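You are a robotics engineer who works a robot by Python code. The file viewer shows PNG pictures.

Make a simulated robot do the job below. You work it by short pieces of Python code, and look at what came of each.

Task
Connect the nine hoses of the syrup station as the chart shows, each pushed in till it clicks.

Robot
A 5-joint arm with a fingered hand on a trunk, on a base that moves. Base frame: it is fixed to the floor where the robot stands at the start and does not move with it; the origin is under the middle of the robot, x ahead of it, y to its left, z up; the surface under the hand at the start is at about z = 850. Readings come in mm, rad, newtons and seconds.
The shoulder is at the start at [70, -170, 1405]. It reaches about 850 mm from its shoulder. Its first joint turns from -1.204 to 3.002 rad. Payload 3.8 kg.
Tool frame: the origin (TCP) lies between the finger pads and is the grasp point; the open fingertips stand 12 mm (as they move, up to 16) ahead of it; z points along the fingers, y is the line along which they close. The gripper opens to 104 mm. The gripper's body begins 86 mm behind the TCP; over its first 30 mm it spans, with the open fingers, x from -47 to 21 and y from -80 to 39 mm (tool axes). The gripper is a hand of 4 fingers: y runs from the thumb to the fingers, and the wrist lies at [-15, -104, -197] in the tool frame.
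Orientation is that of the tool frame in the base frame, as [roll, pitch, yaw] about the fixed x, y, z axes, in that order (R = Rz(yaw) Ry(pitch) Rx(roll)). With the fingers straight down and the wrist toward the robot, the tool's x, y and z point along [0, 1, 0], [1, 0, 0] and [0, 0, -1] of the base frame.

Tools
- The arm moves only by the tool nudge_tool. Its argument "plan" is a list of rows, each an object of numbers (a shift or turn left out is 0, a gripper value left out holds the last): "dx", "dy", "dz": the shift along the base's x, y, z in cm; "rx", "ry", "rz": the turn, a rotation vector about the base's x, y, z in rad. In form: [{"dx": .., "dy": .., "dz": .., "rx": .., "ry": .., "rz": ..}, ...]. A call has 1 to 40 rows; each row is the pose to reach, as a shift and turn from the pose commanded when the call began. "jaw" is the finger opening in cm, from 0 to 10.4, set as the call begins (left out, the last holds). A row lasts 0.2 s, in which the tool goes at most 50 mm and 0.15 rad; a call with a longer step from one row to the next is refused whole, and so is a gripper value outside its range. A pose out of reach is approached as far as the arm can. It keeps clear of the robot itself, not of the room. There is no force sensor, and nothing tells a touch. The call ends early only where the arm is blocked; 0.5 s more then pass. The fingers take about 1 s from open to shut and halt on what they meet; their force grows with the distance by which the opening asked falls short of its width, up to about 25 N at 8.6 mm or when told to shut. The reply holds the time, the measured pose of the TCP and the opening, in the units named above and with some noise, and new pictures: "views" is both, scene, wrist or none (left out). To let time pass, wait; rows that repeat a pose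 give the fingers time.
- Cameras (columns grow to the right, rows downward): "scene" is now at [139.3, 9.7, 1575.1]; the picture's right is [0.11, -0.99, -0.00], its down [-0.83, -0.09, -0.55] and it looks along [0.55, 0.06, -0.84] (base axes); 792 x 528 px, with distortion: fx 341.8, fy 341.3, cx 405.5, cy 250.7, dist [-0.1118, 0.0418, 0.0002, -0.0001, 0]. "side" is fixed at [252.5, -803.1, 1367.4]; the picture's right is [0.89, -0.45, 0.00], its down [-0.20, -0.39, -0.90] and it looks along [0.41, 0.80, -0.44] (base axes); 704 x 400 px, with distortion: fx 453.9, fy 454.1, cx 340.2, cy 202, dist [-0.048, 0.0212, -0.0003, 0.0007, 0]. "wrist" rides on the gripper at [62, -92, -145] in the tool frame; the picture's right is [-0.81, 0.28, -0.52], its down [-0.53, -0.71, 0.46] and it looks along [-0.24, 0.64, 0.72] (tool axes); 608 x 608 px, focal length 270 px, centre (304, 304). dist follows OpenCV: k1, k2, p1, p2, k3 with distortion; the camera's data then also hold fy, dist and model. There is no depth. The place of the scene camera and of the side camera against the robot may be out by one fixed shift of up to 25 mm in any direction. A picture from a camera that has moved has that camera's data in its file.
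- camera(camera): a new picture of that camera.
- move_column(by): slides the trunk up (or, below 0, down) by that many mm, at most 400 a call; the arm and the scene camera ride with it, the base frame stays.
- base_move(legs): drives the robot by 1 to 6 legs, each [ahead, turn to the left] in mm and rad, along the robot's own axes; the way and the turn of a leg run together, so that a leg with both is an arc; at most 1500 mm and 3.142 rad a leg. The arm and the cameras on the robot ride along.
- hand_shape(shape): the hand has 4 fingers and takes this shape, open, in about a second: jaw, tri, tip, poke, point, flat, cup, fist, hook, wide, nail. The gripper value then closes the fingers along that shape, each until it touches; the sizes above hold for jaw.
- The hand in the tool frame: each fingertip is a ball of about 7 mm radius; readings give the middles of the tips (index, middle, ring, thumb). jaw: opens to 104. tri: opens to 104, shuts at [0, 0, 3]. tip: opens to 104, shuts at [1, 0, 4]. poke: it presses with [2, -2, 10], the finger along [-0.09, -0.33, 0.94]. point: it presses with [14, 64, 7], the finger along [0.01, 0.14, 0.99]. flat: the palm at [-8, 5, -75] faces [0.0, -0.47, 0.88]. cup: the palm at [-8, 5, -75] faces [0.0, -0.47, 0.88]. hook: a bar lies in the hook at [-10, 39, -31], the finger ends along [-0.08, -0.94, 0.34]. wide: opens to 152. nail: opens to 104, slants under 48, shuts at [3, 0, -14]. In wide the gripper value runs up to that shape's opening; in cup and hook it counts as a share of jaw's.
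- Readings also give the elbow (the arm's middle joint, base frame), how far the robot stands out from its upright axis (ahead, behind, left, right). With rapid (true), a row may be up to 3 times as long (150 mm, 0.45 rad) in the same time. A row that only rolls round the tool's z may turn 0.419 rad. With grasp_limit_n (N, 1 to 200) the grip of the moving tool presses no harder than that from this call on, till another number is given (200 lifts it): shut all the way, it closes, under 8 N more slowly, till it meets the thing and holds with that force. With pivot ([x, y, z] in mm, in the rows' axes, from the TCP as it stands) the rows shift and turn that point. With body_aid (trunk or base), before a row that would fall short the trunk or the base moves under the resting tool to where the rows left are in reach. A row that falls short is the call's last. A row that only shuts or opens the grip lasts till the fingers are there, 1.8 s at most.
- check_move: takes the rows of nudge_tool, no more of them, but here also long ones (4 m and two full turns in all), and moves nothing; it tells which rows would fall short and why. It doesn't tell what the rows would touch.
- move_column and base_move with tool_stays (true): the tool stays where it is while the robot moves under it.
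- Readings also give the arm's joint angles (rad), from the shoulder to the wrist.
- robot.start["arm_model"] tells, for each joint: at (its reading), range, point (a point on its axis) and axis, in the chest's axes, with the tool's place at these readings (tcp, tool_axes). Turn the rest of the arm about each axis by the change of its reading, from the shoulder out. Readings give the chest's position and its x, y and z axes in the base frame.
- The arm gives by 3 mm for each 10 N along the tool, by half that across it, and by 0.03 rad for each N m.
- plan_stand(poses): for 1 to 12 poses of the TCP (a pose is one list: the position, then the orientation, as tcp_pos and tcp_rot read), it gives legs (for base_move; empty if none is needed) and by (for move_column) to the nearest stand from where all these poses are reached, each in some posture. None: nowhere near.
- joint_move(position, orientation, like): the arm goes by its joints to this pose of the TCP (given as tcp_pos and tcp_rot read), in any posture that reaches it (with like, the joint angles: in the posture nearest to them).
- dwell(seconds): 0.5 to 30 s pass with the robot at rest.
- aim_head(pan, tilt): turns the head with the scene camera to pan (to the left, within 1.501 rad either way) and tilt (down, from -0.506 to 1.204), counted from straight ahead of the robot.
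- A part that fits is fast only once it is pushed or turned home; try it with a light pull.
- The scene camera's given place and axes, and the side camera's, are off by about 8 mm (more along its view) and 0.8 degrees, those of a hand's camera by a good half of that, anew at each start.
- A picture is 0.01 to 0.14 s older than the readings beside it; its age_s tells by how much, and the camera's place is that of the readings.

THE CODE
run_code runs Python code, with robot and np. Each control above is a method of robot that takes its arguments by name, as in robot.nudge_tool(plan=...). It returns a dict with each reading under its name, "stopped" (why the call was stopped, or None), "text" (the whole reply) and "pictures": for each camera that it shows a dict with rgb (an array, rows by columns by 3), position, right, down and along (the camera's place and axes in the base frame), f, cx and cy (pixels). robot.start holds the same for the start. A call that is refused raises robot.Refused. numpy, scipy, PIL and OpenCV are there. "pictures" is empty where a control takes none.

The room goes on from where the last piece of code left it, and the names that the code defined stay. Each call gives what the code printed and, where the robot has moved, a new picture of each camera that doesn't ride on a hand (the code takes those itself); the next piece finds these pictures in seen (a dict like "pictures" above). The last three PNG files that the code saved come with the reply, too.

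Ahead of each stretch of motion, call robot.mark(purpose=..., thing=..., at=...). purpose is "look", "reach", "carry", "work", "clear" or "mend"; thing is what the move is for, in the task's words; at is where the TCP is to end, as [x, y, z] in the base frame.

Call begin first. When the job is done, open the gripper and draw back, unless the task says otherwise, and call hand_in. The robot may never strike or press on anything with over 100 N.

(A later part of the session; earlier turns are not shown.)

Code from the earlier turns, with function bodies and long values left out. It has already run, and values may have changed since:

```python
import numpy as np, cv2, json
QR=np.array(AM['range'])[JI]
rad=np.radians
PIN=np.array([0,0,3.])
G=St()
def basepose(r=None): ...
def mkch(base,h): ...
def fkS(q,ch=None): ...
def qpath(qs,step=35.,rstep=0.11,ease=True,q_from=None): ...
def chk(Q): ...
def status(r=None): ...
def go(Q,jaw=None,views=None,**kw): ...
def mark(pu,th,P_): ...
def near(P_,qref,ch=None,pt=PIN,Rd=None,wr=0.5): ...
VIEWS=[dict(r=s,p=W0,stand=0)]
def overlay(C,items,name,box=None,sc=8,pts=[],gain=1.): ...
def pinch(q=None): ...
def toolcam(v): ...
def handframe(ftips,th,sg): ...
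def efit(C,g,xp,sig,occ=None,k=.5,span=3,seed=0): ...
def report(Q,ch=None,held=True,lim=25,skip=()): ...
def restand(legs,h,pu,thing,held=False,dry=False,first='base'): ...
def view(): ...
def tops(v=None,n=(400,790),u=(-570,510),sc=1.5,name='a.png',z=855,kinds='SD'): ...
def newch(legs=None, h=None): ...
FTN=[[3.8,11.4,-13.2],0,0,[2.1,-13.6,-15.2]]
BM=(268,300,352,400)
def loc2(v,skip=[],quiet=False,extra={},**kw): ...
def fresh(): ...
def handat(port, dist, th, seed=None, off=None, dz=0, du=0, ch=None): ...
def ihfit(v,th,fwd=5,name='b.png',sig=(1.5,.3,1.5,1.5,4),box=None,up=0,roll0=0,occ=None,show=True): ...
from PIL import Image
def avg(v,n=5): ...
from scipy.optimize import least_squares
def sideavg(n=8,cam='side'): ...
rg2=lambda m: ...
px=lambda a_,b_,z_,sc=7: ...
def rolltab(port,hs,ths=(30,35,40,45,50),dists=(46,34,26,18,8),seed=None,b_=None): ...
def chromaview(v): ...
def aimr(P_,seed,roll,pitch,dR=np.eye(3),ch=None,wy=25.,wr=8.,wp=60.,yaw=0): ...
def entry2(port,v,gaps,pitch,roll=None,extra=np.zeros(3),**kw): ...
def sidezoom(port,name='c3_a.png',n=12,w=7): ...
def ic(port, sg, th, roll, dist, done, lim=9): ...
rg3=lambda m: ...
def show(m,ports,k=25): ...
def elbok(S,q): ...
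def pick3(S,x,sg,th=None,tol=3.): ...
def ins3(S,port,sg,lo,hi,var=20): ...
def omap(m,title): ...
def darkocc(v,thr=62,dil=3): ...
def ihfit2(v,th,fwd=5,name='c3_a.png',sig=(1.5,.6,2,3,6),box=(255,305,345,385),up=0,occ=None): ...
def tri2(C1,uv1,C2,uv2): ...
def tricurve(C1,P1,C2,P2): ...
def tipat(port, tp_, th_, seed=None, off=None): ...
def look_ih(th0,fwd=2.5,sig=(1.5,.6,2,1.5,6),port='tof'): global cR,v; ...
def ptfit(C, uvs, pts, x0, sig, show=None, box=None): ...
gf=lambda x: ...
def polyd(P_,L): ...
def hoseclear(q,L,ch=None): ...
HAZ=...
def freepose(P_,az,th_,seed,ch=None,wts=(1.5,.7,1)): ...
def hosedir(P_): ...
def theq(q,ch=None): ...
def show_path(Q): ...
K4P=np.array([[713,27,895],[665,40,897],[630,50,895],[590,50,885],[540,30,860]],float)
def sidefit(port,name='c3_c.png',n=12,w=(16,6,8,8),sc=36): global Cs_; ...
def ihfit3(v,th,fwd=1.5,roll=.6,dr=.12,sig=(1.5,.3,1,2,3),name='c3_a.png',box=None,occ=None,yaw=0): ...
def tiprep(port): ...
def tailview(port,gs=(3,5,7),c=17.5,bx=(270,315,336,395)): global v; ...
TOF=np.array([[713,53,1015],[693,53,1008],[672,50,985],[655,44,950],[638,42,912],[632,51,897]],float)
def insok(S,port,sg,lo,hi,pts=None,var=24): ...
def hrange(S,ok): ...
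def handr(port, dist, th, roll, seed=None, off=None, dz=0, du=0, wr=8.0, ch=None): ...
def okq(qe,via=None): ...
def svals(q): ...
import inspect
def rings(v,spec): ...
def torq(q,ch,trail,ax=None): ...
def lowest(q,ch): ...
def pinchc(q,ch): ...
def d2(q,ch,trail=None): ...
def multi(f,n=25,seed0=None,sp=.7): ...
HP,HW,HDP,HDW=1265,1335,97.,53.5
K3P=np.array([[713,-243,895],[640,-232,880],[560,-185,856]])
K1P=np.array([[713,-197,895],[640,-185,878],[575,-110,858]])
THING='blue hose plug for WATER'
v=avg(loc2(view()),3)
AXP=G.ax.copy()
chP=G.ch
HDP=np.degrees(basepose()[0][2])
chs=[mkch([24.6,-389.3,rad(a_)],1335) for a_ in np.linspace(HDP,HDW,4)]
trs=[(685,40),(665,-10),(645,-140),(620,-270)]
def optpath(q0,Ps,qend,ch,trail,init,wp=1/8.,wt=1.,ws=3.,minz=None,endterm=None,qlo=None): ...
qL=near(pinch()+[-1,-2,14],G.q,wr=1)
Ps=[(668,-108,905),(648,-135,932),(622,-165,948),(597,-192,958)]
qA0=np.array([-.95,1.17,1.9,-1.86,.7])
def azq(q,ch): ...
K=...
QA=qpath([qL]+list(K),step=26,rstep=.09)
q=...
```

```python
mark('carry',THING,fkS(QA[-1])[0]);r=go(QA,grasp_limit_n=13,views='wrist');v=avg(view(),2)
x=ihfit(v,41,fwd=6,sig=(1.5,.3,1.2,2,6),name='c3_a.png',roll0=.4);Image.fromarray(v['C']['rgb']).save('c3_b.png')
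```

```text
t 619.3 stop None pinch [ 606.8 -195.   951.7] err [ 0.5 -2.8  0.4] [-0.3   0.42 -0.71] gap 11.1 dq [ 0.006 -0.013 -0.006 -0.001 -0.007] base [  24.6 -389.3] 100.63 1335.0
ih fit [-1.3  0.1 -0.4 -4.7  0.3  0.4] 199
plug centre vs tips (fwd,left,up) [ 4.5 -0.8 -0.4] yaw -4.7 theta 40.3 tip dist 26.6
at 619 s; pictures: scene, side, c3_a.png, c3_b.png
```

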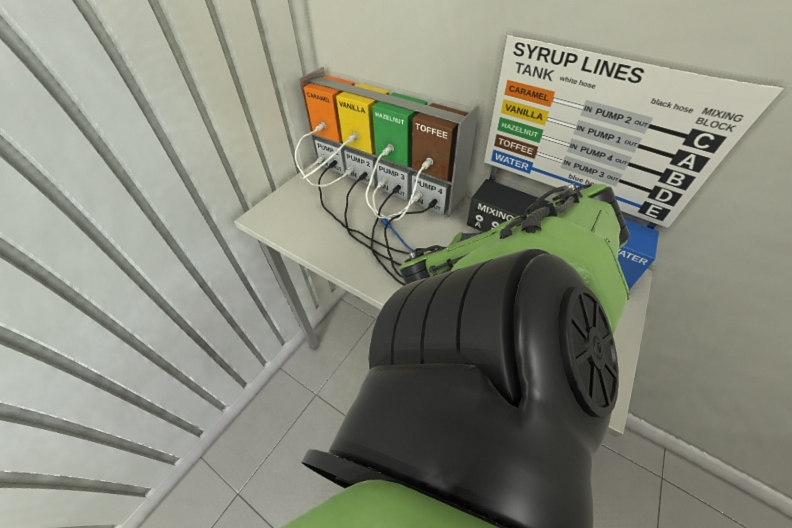

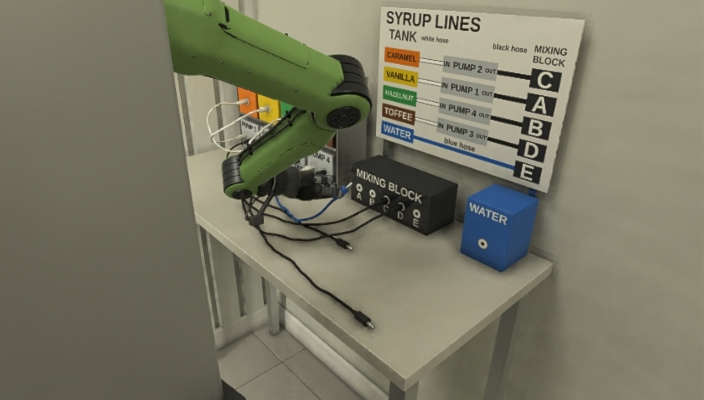

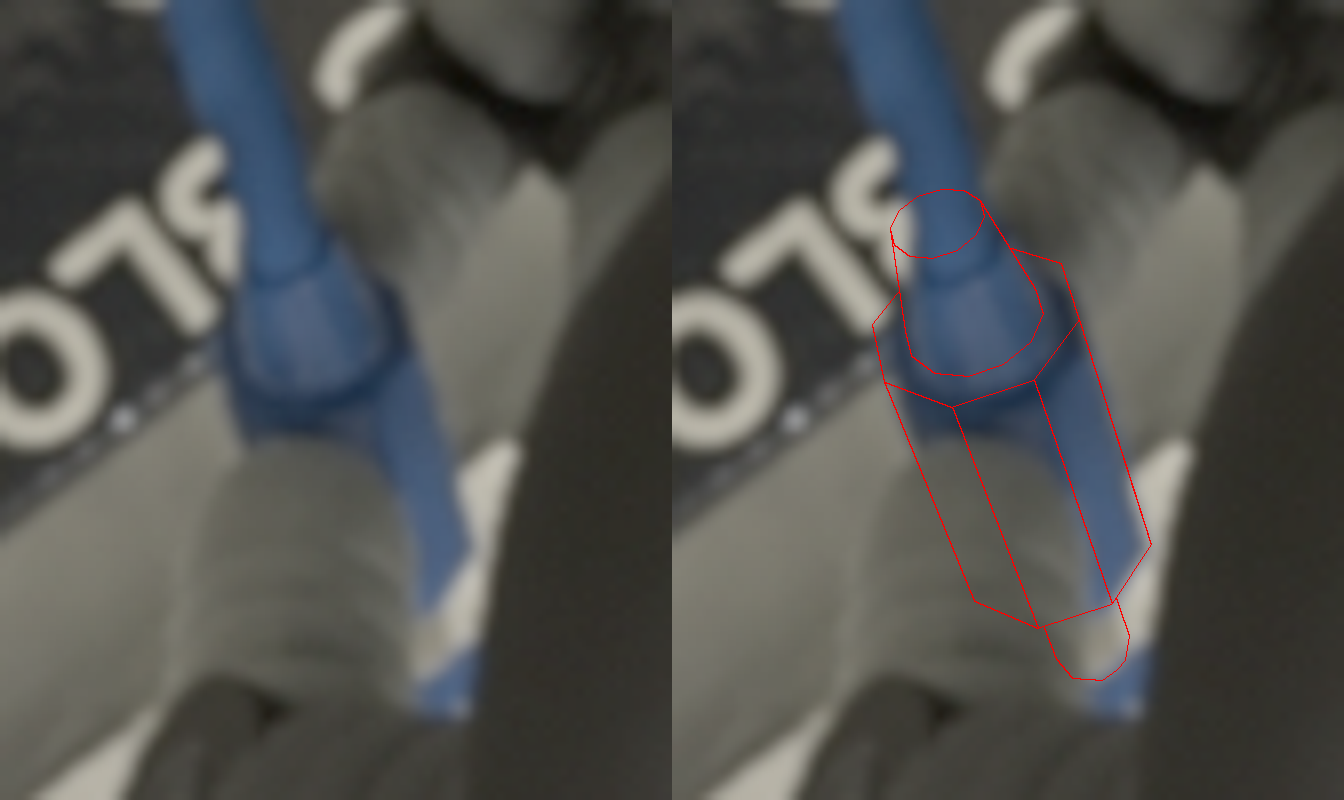

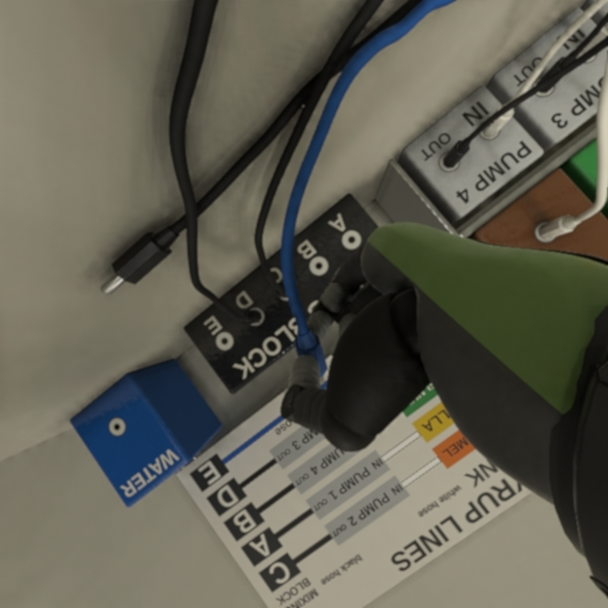

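```python
x=ihfit3(v,43,fwd=5.6,roll=.4,dr=.1,sig=(.6,.3,.8,1.5,3),name=None)
restand([[0,rad(HDW-HDP)]],None,'carry',THING,held=True);newch(legs=True)
v=avg(fresh(),2);x=ihfit3(v,43,fwd=5.6,roll=.4,dr=.1,sig=(.8,.3,.8,1.5,5),name='c3_a.png');Image.fromarray(v['C']['rgb']).save('c3_b.png');status()
```

```text
ih fit [-0.1 -0.1 -0.1  0.5 -0.2  0.3] 192
plug centre vs tips (fwd,left,up) [ 5.4 -0.6 -0.1] yaw 0.5 theta 43.2 tip dist 26.6
restand clear {} end [  24.6 -389.3] 53.5
t 621.9 stop None pinch [ 561.9 -681.1  950.9] err [ -54.6 -494.5   -0.4] [ -0.04   0.55 -47.76] gap 11.5 dq [ 0.008 -0.015 -0.008  0.001 -0.009] base [  24.6 -389.3] 100.63 1335.0
stand [  25.  -388.2] 53.54 1335.0 raw [  25.  -388.2 1339.7]
marks  maxres 0.0 d [0. 0. 0. 0. 0. 0.] pinch [ 562.8 -680.4  950.9] off [-2.4 -0.3 -0.3]
ih fit [  0.5   0.1  -0.   -1.3 -10.9   0.6] 221
plug centre vs tips (fwd,left,up) [ 6.  -0.6 -0.1] yaw -1.5 theta 53.8 tip dist 26.6
t 621.9 stop None pinch [ 561.9 -681.1  950.9] err [-3.5 -1.  -0.4] [ 0.18  0.5  -0.68] gap 11.5 dq [ 0.008 -0.015 -0.008  0.001 -0.009] base [  25.  -388.2] 53.54 1335.0
at 622 s; pictures: scene, side, c3_a.png, c3_b.png
```

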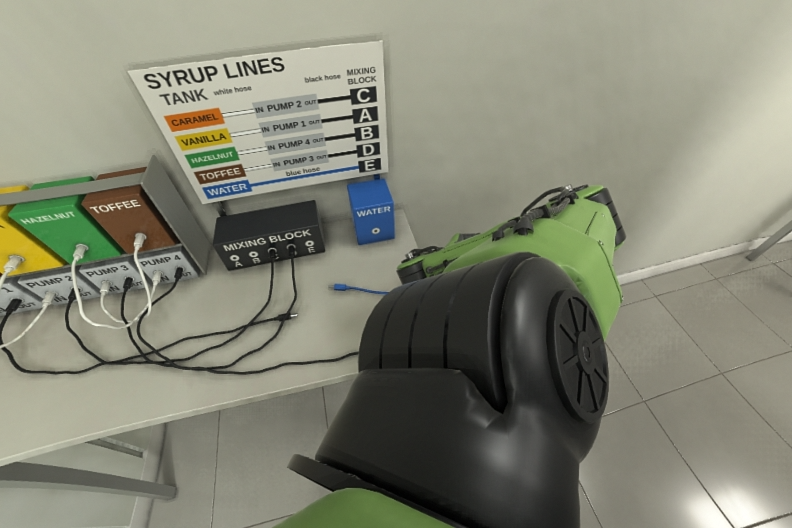

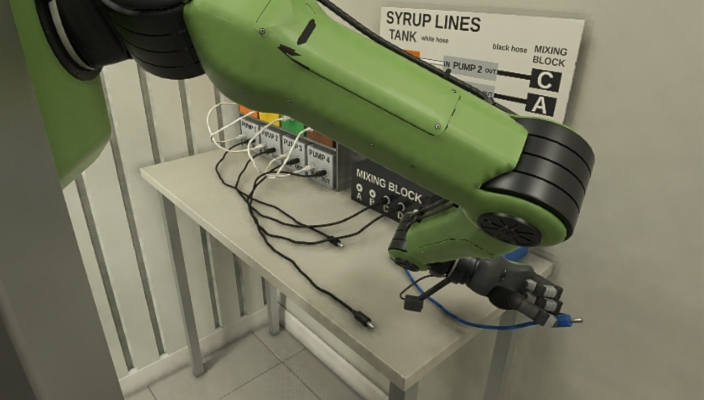

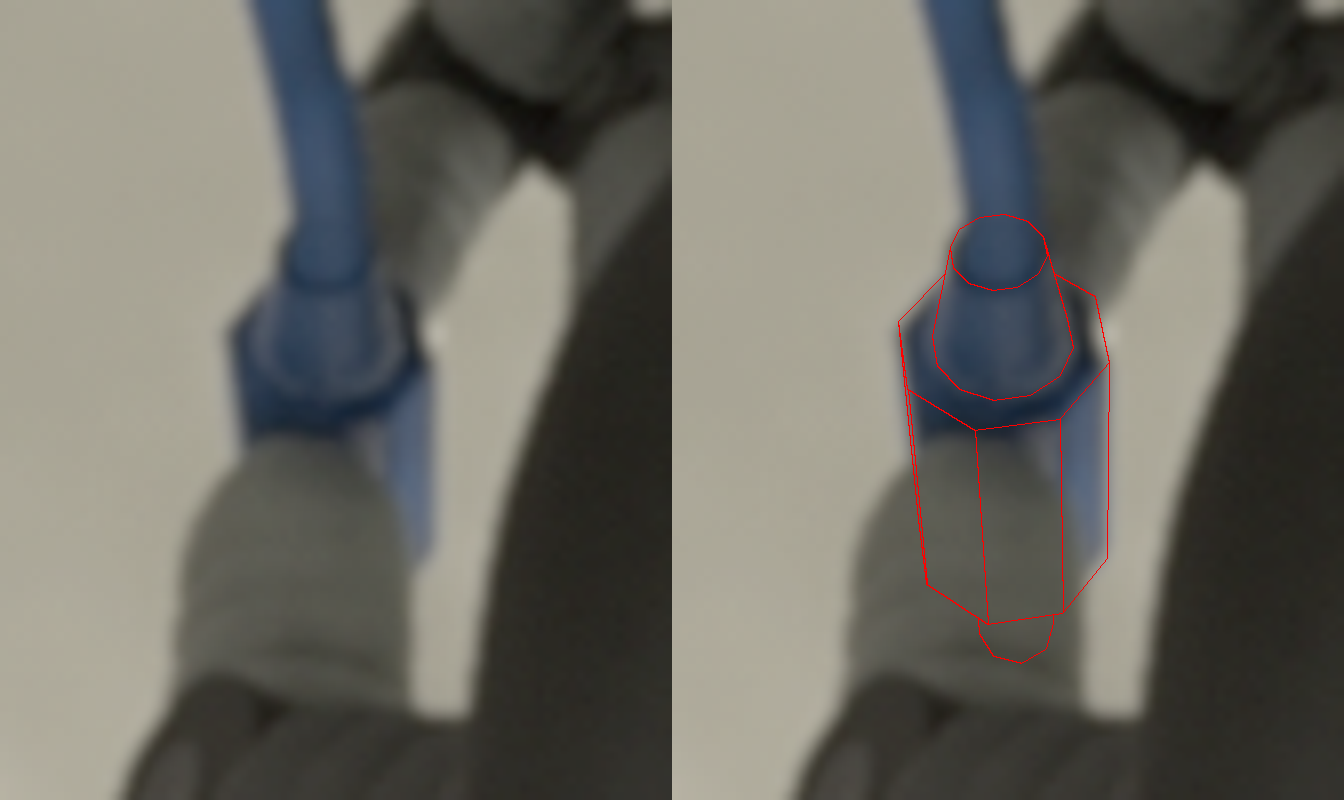

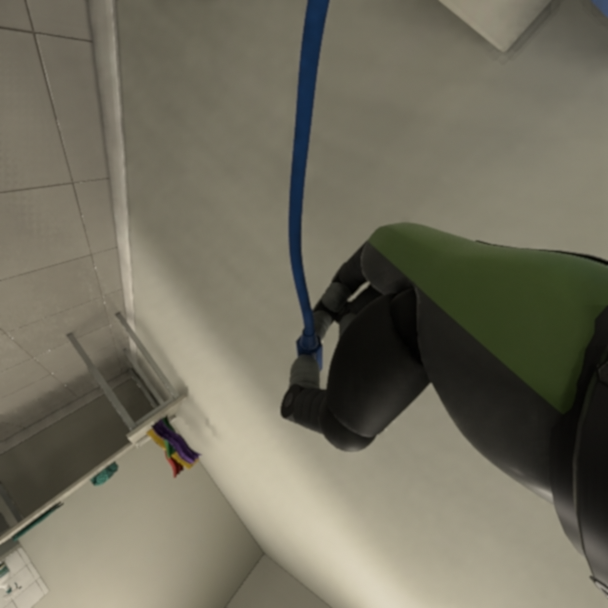

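```python
tops(None,name='c3_a.png',kinds='S',sc=1.5)
G.ch=mkch([24.6,-389.3,basepose()[0][2]],1335.);chW=G.ch
OFFp=np.array([-3.,1.,-1.]);sW=np.array([-.2,.9,1.6,-.6,.3])
rolltab('W',[1335],ths=(40,44,48,52),dists=(49,34,19,8),seed=sW)
qE=handat('W',49,48,sW);print(d2(qE,chW))
AXP=G.ax.copy();m_,F_=handframe(FTN,rad(49),-1);AXP=F_[:,0]
Ps=[(585,-620,942),(620,-545,925),(660,-485,906)]
K=optpath(G.q,Ps,qE,chW,[(600,-400),(560,-440),(520,-460)],np.array([G.q+(qE-G.q)*t for t in (.25,.5,.75)]),minz=[900,885,875],ws=4,wt=.5,wp=1/12)
QD=qpath(list(K)+[qE],step=28,rstep=.09)
for q in QD[::2]: print(d2(q,chW))
report(QD);print(len(QD),chk(QD))
```

```text
1335  | th40:  18  11   3  -7 | th44:  20  15   9   3 | th48:  23  19  14   9 | th52:  26  23  18  15
q [-0.81  1.38  1.63 -0.33  0.19] pinch [ 703. -458.  896.] az 2 el 5 roll 22 low 881 sv 65
q [-0.78  1.09  1.81 -1.87  0.48] pinch [ 566. -678.  951.] az -72 el 35 roll 26 low 918 sv 103
q [-0.81  1.11  1.86 -1.81  0.39] pinch [ 570. -664.  949.] az -62 el 33 roll 32 low 913 sv 95
q [-0.83  1.14  1.92 -1.74  0.29] pinch [ 575. -645.  946.] az -51 el 29 roll 38 low 906 sv 85
q [-0.85  1.17  1.96 -1.64  0.19] pinch [ 584. -623.  942.] az -41 el 25 roll 44 low 900 sv 73
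q [-0.85  1.2   1.97 -1.53  0.09] pinch [ 599. -598.  937.] az -31 el 21 roll 47 low 895 sv 61
q [-0.85  1.23  1.98 -1.4   0.01] pinch [ 613. -570.  931.] az -22 el 16 roll 49 low 890 sv 49
q [-0.85  1.26  1.98 -1.23 -0.03] pinch [ 623. -537.  920.] az -14 el 12 roll 48 low 883 sv 38
q [-0.83  1.28  1.93 -1.02 -0.04] pinch [ 642. -505.  909.] az -8 el 8 roll 42 low 877 sv 34
q [-0.81  1.3   1.84 -0.79 -0.04] pinch [ 664. -483.  900.] az -3 el 6 roll 37 low 874 sv 40
q [-0.81  1.33  1.75 -0.56  0.03] pinch [ 682. -467.  895.] az 0 el 3 roll 31 low 875 sv 51
q [-0.81  1.37  1.65 -0.37  0.16] pinch [ 699. -459.  896.] az 0 el 0 roll 24 low 879 sv 63
clear water/ntip:11@21 table/ipip:24@17 table/imid:25@17 | margin 0.14
22 every row is in reach
at 622 s; pictures: scene, side, c3_a.png
```

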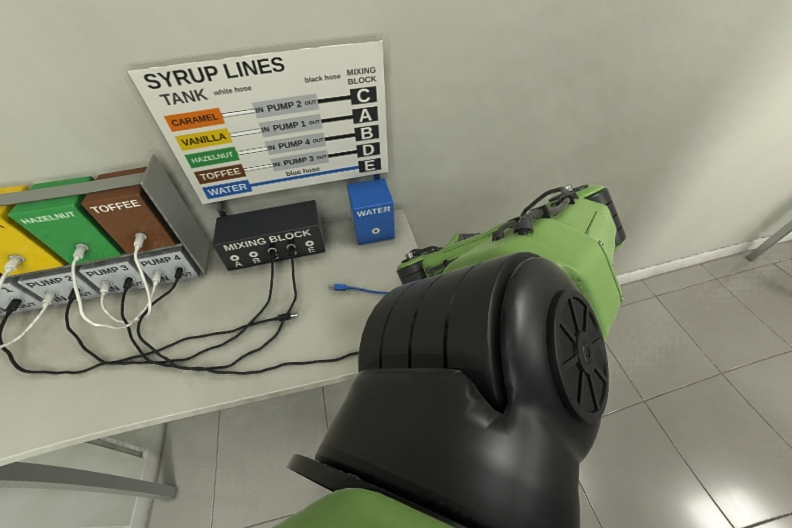

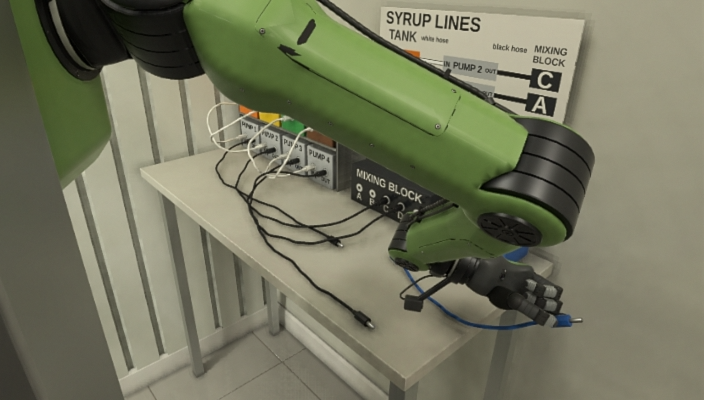

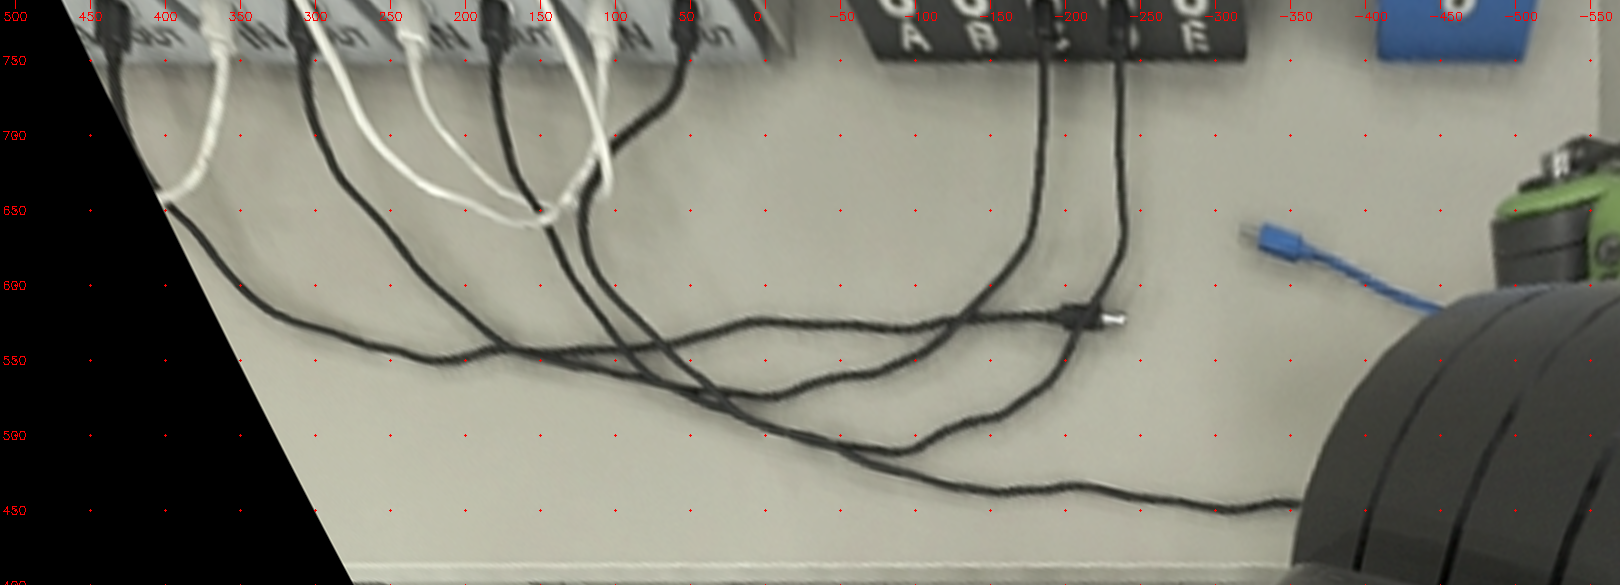

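```python
for t in np.linspace(0,1,7):
    q=G.q+(qE-G.q)*t;print(d2(q,chW,(560,-430)))
print()
def optr(P_,ref,roll,el):
    def f(q):
        p_,R=fkS(q);a_=R@AXP;return np.r_[(p_+R@PIN-P_)/6,(q-ref)*4,(np.degrees(np.arcsin(-R[2,1]))-roll)/6,(np.degrees(np.arcsin(a_[2]))-el)/6,max(0,36-svals(q))/3]
    return least_squares(f,ref).x
K=np.array([optr(np.array(P_,float),G.q+(qE-G.q)*t,ro,el) for P_,t,ro,el in (((592,-620,938),.25,28,22),((625,-550,920),.5,27,12),((665,-485,903),.75,25,5))])
QD=qpath(list(K)+[qE],step=28,rstep=.09)
for q in QD[::2]: print(d2(q,chW,(540,-440)))
report(QD);print(len(QD),chk(QD))
```

```text
q [-0.78  1.09  1.8  -1.88  0.5 ] pinch [ 565. -681.  951.] az -74 el 35 roll 25 low 919 sv 105 torque -0.9
q [-0.78  1.14  1.77 -1.62  0.44] pinch [ 609. -658.  931.] az -62 el 28 roll 29 low 900 sv 84 torque -1.2
q [-0.79  1.19  1.74 -1.36  0.39] pinch [ 646. -627.  914.] az -50 el 20 roll 31 low 886 sv 64 torque -1.3
q [-0.79  1.23  1.72 -1.1   0.34] pinch [ 675. -588.  902.] az -38 el 14 roll 31 low 878 sv 47 torque -1.6
q [-0.8   1.28  1.69 -0.85  0.29] pinch [ 695. -546.  895.] az -26 el 8 roll 29 low 875 sv 39 torque -2.0
q [-0.8   1.33  1.66 -0.59  0.24] pinch [ 704. -502.  893.] az -13 el 3 roll 26 low 875 sv 47 torque -2.6
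q [-0.81  1.38  1.63 -0.33  0.19] pinch [ 703. -458.  896.] az 0 el 0 roll 22 low 881 sv 65 torque -3.5

q [-0.78  1.1   1.81 -1.86  0.5 ] pinch [ 568. -676.  950.] az -72 el 34 roll 26 low 918 sv 102 torque -1.0
q [-0.8   1.13  1.88 -1.77  0.49] pinch [ 579. -649.  944.] az -65 el 29 roll 27 low 914 sv 90 torque -1.5
q [-0.82  1.17  1.93 -1.64  0.49] pinch [ 595. -616.  936.] az -57 el 23 roll 28 low 908 sv 74 torque -1.9
q [-0.82  1.21  1.94 -1.48  0.47] pinch [ 613. -583.  927.] az -49 el 18 roll 28 low 902 sv 58 torque -2.3
q [-0.82  1.24  1.95 -1.31  0.44] pinch [ 626. -549.  919.] az -41 el 12 roll 28 low 897 sv 44 torque -2.7
q [-0.81  1.28  1.92 -1.13  0.39] pinch [ 641. -517.  911.] az -32 el 8 roll 27 low 892 sv 35 torque -3.0
q [-0.81  1.31  1.86 -0.91  0.33] pinch [ 661. -492.  904.] az -22 el 4 roll 26 low 886 sv 34 torque -3.2
q [-0.81  1.34  1.79 -0.68  0.27] pinch [ 676. -471.  899.] az -13 el 1 roll 25 low 882 sv 43 torque -3.4
q [-0.81  1.37  1.69 -0.45  0.21] pinch [ 693. -460.  896.] az -4 el 0 roll 23 low 880 sv 57 torque -3.4
q [-0.81  1.38  1.63 -0.33  0.19] pinch [ 703. -458.  896.] az 0 el 0 roll 22 low 881 sv 65 torque -3.5
clear water/ntip:11@18 | margin 0.15
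19 every row is in reach
at 622 s; pictures: scene, side
```

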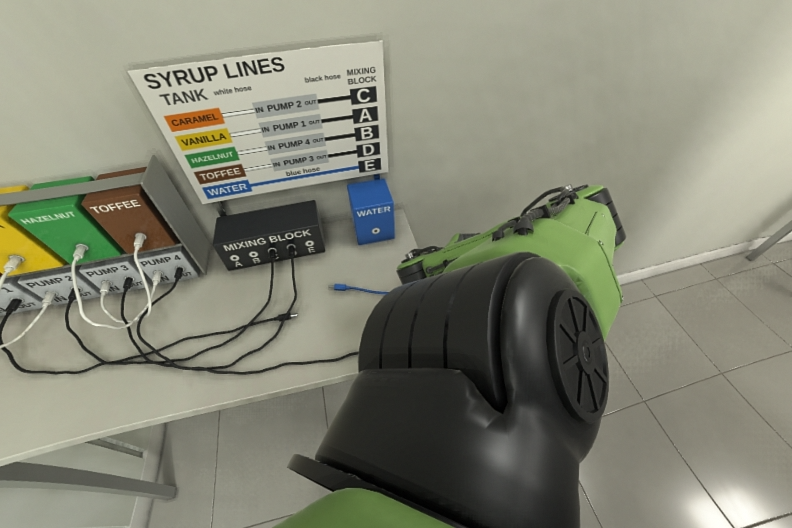

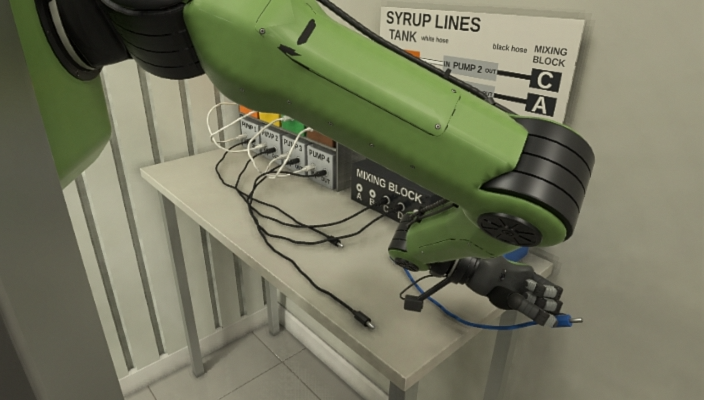

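```python
mark('carry',THING,fkS(QD[-1])[0]);r=go(QD,views='wrist');v=avg(loc2(view()),4)
x=ihfit3(v,48,fwd=5.8,roll=.5,dr=.15,sig=(.8,.3,.8,2,6),name='c3_a.png');tiprep('W');Image.fromarray(v['C']['rgb']).resize((1216,1216),Image.BICUBIC).save('c3_b.png')
```

```text
t 626.3 stop None pinch [ 700.2 -458.4  898.5] err [-2.8 -0.3  2.1] [-0.72  0.2   0.04] gap 11.4 dq [-0.012  0.004  0.01  -0.014  0.   ] base [  24.6 -389.3] 53.54 1335.0
marks A maxres 0.01 d [ 0.5 -0.2 -0.  -0.   0.  -0.8] pinch [ 699.8 -457.3  898.1] off [-3.2  0.9  1.8]
ih fit [-1.4  0.1 -0.1 -2.4  5.4  0.2] 84
plug centre vs tips (fwd,left,up) [ 4.  -0.3 -0.3] yaw -3.7 theta 42.4 tip dist 28.1
tip-port [-16.5   0.7   5.9] yaw,el [1.8 5. ]
at 626 s; pictures: scene, side, c3_a.png, c3_b.png
```

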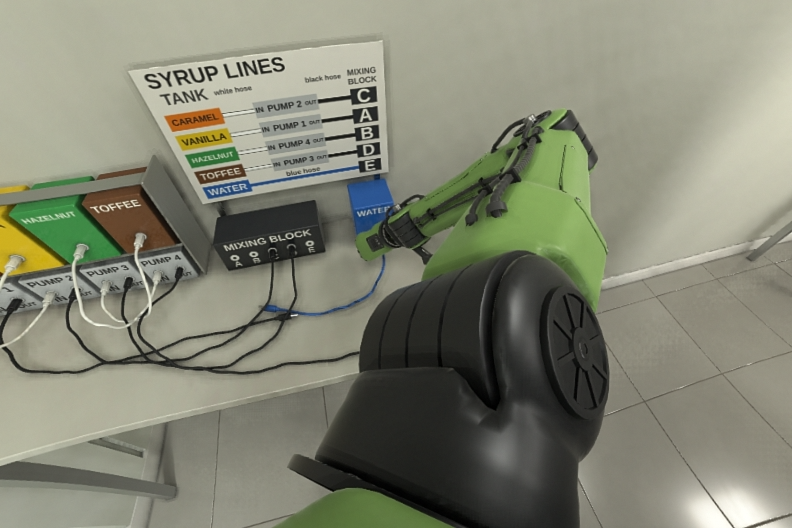

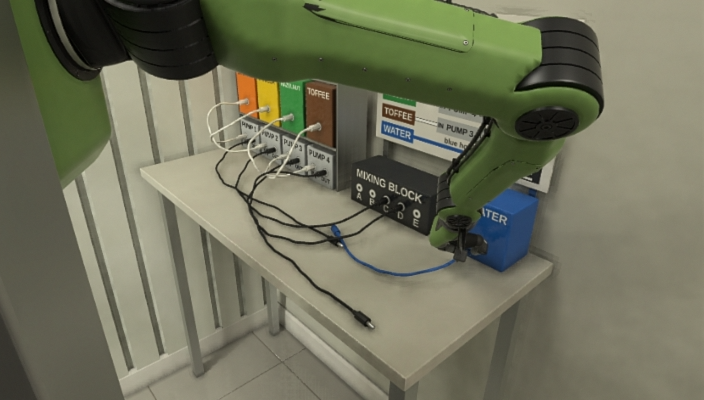

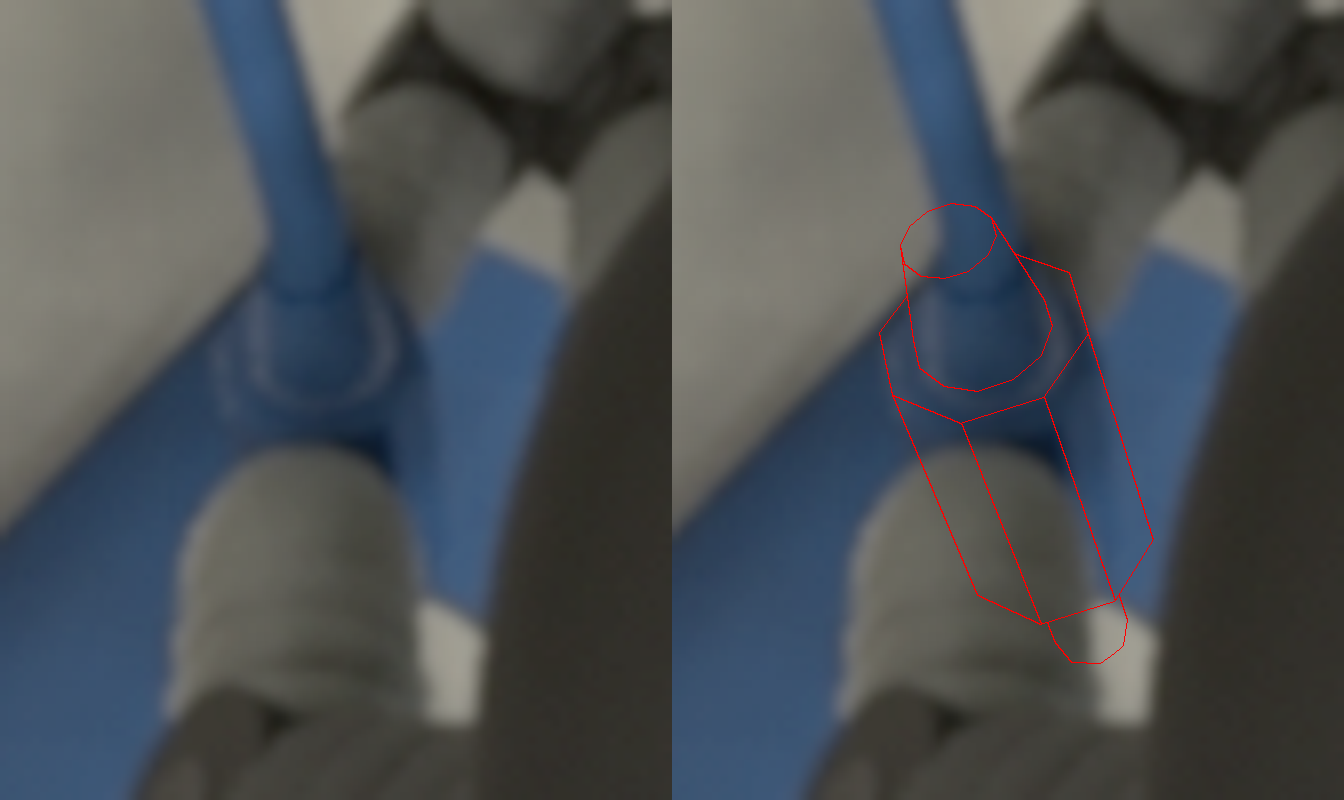

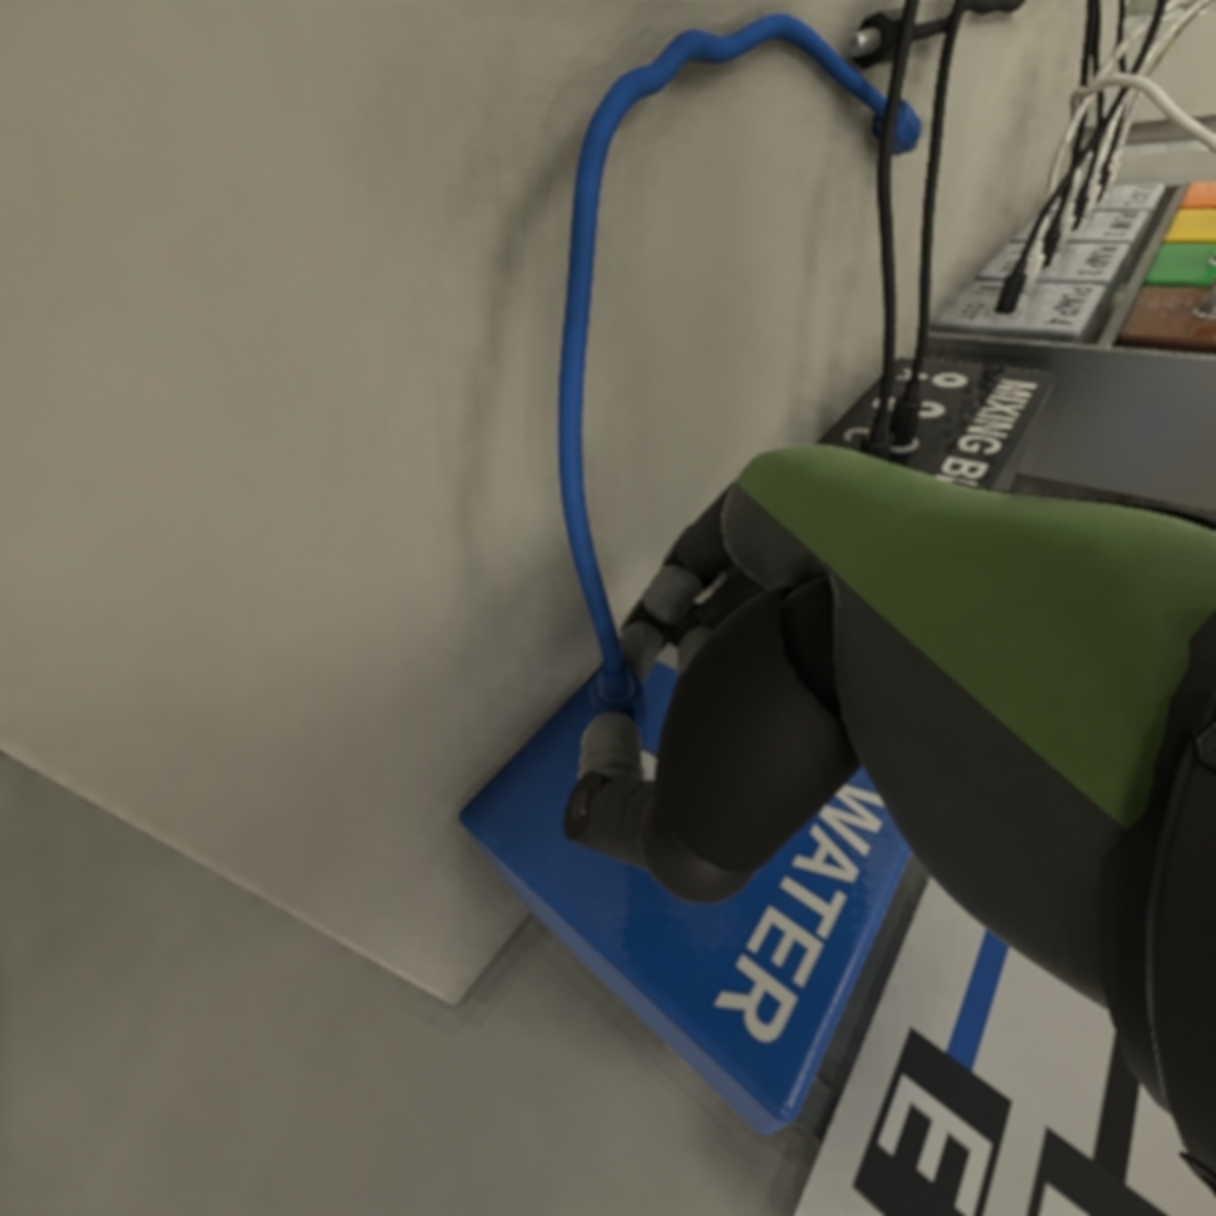

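```python
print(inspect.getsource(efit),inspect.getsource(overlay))
res=[]
for th_ in (45,48,51,54):
    for fw in (6,7.2):
        x=ihfit3(v,th_,fwd=fw,roll=.55,dr=.12,sig=(.6,.3,.6,1.5,2),name=None);res.append((G.c.copy(),G.Rp.copy()))
C=toolcam(v);I=v['avg'];bx=BM;w_=I[bx[1]:bx[3],bx[0]:bx[2]]
C=dict(C);C['rgb']=(np.clip((I-[18,30,45])/[60,70,85],0,1)*255).astype(np.uint8)
ims=[overlay(C,[res[i]],None,box=(285,318,335,388),sc=9) for i in (3,5,7)];w=ims[0].shape[1]//2
Image.fromarray(np.hstack([ims[0]]+[i_[:,w:] for i_ in ims[1:]])).save('c3_a.png')
```

```text
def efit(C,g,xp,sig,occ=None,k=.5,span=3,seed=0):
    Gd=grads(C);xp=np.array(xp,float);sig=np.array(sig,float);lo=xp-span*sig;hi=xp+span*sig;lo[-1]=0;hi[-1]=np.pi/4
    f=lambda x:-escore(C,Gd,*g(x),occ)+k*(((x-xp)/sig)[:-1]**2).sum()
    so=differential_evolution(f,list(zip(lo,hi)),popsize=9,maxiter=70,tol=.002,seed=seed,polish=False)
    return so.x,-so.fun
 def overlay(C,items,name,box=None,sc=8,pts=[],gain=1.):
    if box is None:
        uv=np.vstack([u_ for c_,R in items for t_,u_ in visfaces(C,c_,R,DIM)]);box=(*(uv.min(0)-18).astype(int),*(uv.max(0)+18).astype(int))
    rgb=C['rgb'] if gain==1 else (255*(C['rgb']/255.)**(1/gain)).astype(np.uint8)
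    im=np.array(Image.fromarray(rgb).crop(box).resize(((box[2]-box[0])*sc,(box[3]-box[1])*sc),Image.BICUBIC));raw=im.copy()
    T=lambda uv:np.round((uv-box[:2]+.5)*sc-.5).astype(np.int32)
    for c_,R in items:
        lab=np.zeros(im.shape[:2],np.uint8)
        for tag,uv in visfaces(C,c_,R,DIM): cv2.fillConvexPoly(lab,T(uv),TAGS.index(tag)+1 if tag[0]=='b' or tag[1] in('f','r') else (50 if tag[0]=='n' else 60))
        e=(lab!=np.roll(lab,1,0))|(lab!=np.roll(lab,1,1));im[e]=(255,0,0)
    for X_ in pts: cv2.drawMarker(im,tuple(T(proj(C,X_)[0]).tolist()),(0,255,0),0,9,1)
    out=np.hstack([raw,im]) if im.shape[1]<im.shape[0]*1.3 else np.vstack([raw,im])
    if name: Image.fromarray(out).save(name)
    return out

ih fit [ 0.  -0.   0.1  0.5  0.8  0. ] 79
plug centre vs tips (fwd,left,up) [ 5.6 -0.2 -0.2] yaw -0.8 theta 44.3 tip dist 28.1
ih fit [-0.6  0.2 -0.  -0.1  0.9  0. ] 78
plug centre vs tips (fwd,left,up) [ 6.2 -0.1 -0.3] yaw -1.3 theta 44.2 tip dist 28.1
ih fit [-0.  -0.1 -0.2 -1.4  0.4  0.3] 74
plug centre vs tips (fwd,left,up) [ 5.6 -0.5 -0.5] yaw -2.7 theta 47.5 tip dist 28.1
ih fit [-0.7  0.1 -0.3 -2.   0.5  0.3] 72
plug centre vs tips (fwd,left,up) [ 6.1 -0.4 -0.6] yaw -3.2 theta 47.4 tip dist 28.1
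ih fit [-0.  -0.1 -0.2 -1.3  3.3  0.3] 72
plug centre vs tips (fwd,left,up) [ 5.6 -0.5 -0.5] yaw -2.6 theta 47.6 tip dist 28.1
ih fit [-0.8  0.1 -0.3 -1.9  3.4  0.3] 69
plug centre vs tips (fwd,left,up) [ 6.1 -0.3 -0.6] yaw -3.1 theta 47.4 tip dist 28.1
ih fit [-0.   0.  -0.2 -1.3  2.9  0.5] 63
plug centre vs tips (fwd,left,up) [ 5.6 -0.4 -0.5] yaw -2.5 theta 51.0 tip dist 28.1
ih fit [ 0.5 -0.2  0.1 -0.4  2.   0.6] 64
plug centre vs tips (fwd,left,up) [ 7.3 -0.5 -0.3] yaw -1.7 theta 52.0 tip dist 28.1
at 626 s; pictures: c3_a.png
```

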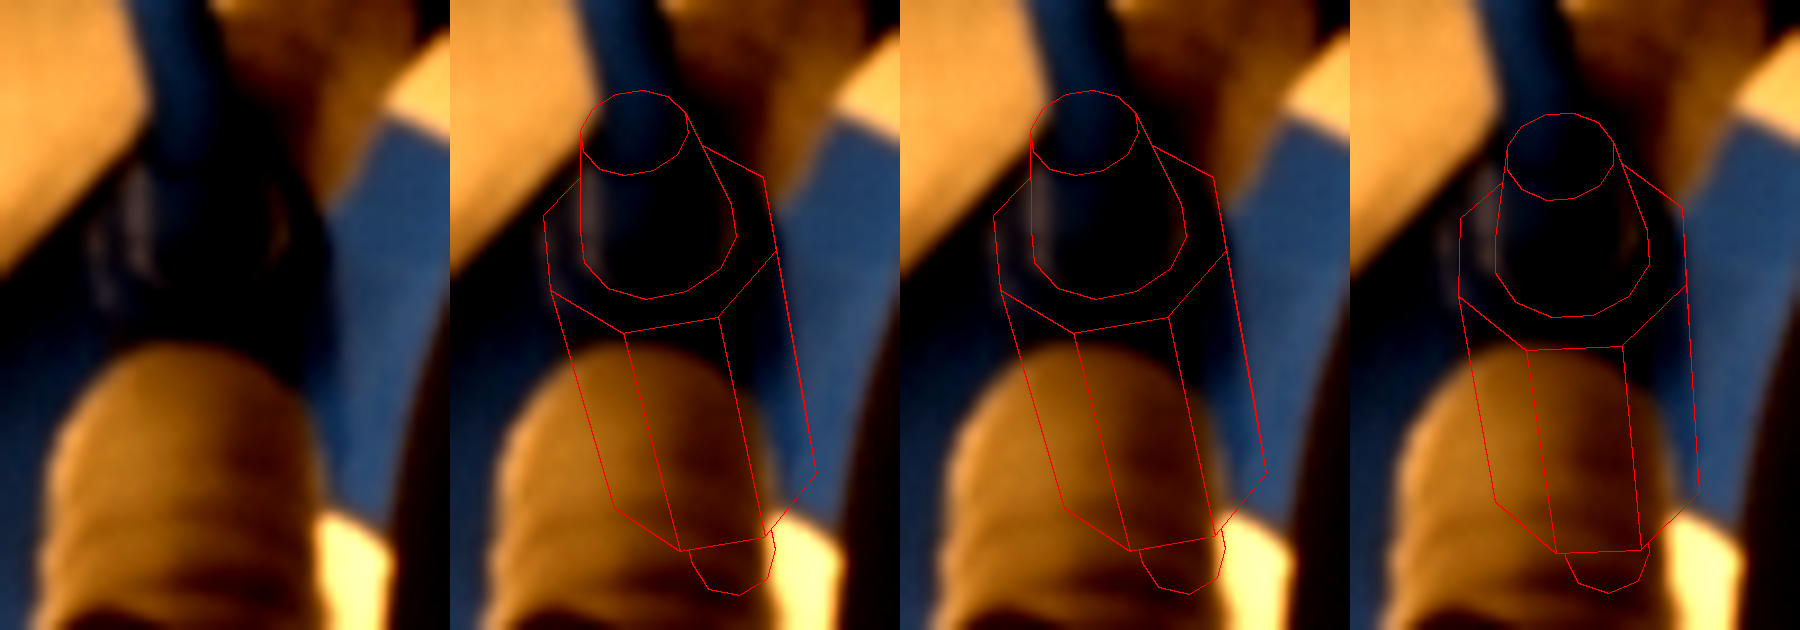

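```python
v=avg(v,14);I=v['avg'];bx=(285,318,335,388)
def crop(I,bx,ch,pc=(1,70),sc=9):
    w_=I[bx[1]:bx[3],bx[0]:bx[2]];g_=w_@np.array(ch,float);m=(w_[...,2]>w_[...,0]*1.25);lo_,hi_=np.percentile(g_[m],(0,100));g_=np.clip((g_-lo_)/(hi_-lo_),0,1)**.8*255
    return np.dstack([cv2.resize(g_,None,fx=sc,fy=sc,interpolation=cv2.INTER_CUBIC).clip(0,255).astype(np.uint8)]*3)
vp=[w for w in VIEWS if 'avg' in w and w is not v][-1]
Image.fromarray(np.hstack([crop(I,bx,(1,0,0)),crop(I,bx,(0,0,1)),crop(I,bx,(-1.5,0,1)),crop(vp['avg'],bx,(0,0,1))])).save('c3_a.png')
print(np.array(r['fingertips']).round(1),np.array(vp['r']['fingertips']).round(1))
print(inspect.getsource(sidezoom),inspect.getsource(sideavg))
```

```text
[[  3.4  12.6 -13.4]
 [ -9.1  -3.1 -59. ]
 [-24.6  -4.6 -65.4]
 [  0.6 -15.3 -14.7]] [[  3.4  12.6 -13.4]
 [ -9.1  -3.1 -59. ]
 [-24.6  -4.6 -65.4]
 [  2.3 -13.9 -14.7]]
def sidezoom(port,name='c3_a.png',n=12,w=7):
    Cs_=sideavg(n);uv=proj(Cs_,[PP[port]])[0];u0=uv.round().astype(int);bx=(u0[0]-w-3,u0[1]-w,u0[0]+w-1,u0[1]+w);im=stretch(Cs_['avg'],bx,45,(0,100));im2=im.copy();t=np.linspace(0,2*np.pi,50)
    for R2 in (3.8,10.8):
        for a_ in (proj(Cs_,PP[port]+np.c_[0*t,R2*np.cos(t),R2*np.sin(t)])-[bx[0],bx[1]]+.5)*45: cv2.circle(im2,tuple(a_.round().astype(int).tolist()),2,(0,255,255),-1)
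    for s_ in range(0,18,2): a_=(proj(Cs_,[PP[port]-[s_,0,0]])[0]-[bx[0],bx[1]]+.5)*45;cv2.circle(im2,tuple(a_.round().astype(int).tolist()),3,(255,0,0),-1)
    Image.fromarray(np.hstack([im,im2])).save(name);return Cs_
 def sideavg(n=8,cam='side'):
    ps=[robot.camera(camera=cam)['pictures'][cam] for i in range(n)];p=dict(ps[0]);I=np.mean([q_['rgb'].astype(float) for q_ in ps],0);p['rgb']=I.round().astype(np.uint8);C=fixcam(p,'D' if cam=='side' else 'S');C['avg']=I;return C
at 626 s; pictures: c3_a.png
```

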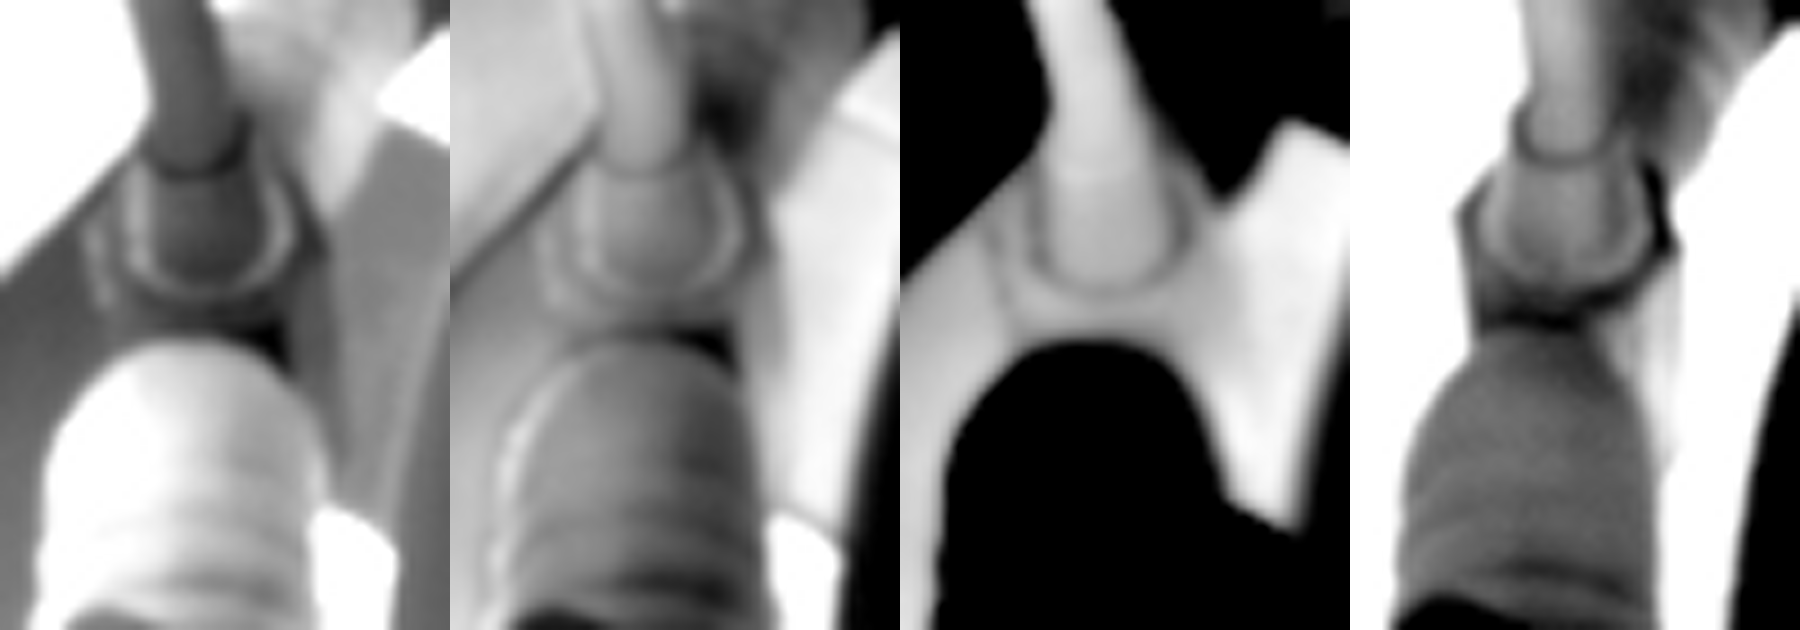

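```python
def redv(v,lo_=20,hi_=62):
    w=dict(v);w['p']=dict(v['p']);g_=(np.clip((v['avg'][...,0]-lo_)/(hi_-lo_),0,1)*255).astype(np.uint8);w['p']['rgb']=np.dstack([g_]*3);return w
w_=I[bx[1]:bx[3],bx[0]:bx[2]];m=(w_[...,2]>w_[...,0]*1.25);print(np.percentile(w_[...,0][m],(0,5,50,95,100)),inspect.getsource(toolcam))
lo_,hi_=np.percentile(w_[...,0][m],(0,92));vr=redv(v,lo_,hi_);res=[]
for th_,fw in ((49,6.3),(52,6.8)):
    x=ihfit3(vr,th_,fwd=fw,roll=.55,dr=.12,sig=(.7,.3,.6,1.5,2),name=None);res.append((G.c.copy(),G.Rp.copy()))
C=toolcam(vr);ims=[overlay(C,[r_],None,box=(285,318,335,388),sc=10) for r_ in res];w=ims[0].shape[1]//2
Image.fromarray(np.hstack([ims[0]]+[i_[:,w:] for i_ in ims[1:]])).save('c3_a.png')
```

```text
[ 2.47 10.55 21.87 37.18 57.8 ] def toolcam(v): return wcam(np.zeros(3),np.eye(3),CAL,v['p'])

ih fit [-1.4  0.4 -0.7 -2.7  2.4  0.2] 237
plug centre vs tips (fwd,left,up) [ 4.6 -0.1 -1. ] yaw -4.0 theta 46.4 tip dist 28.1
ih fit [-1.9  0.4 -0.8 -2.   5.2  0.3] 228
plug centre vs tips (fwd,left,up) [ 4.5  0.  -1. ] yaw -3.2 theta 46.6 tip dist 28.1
at 626 s; pictures: c3_a.png
```

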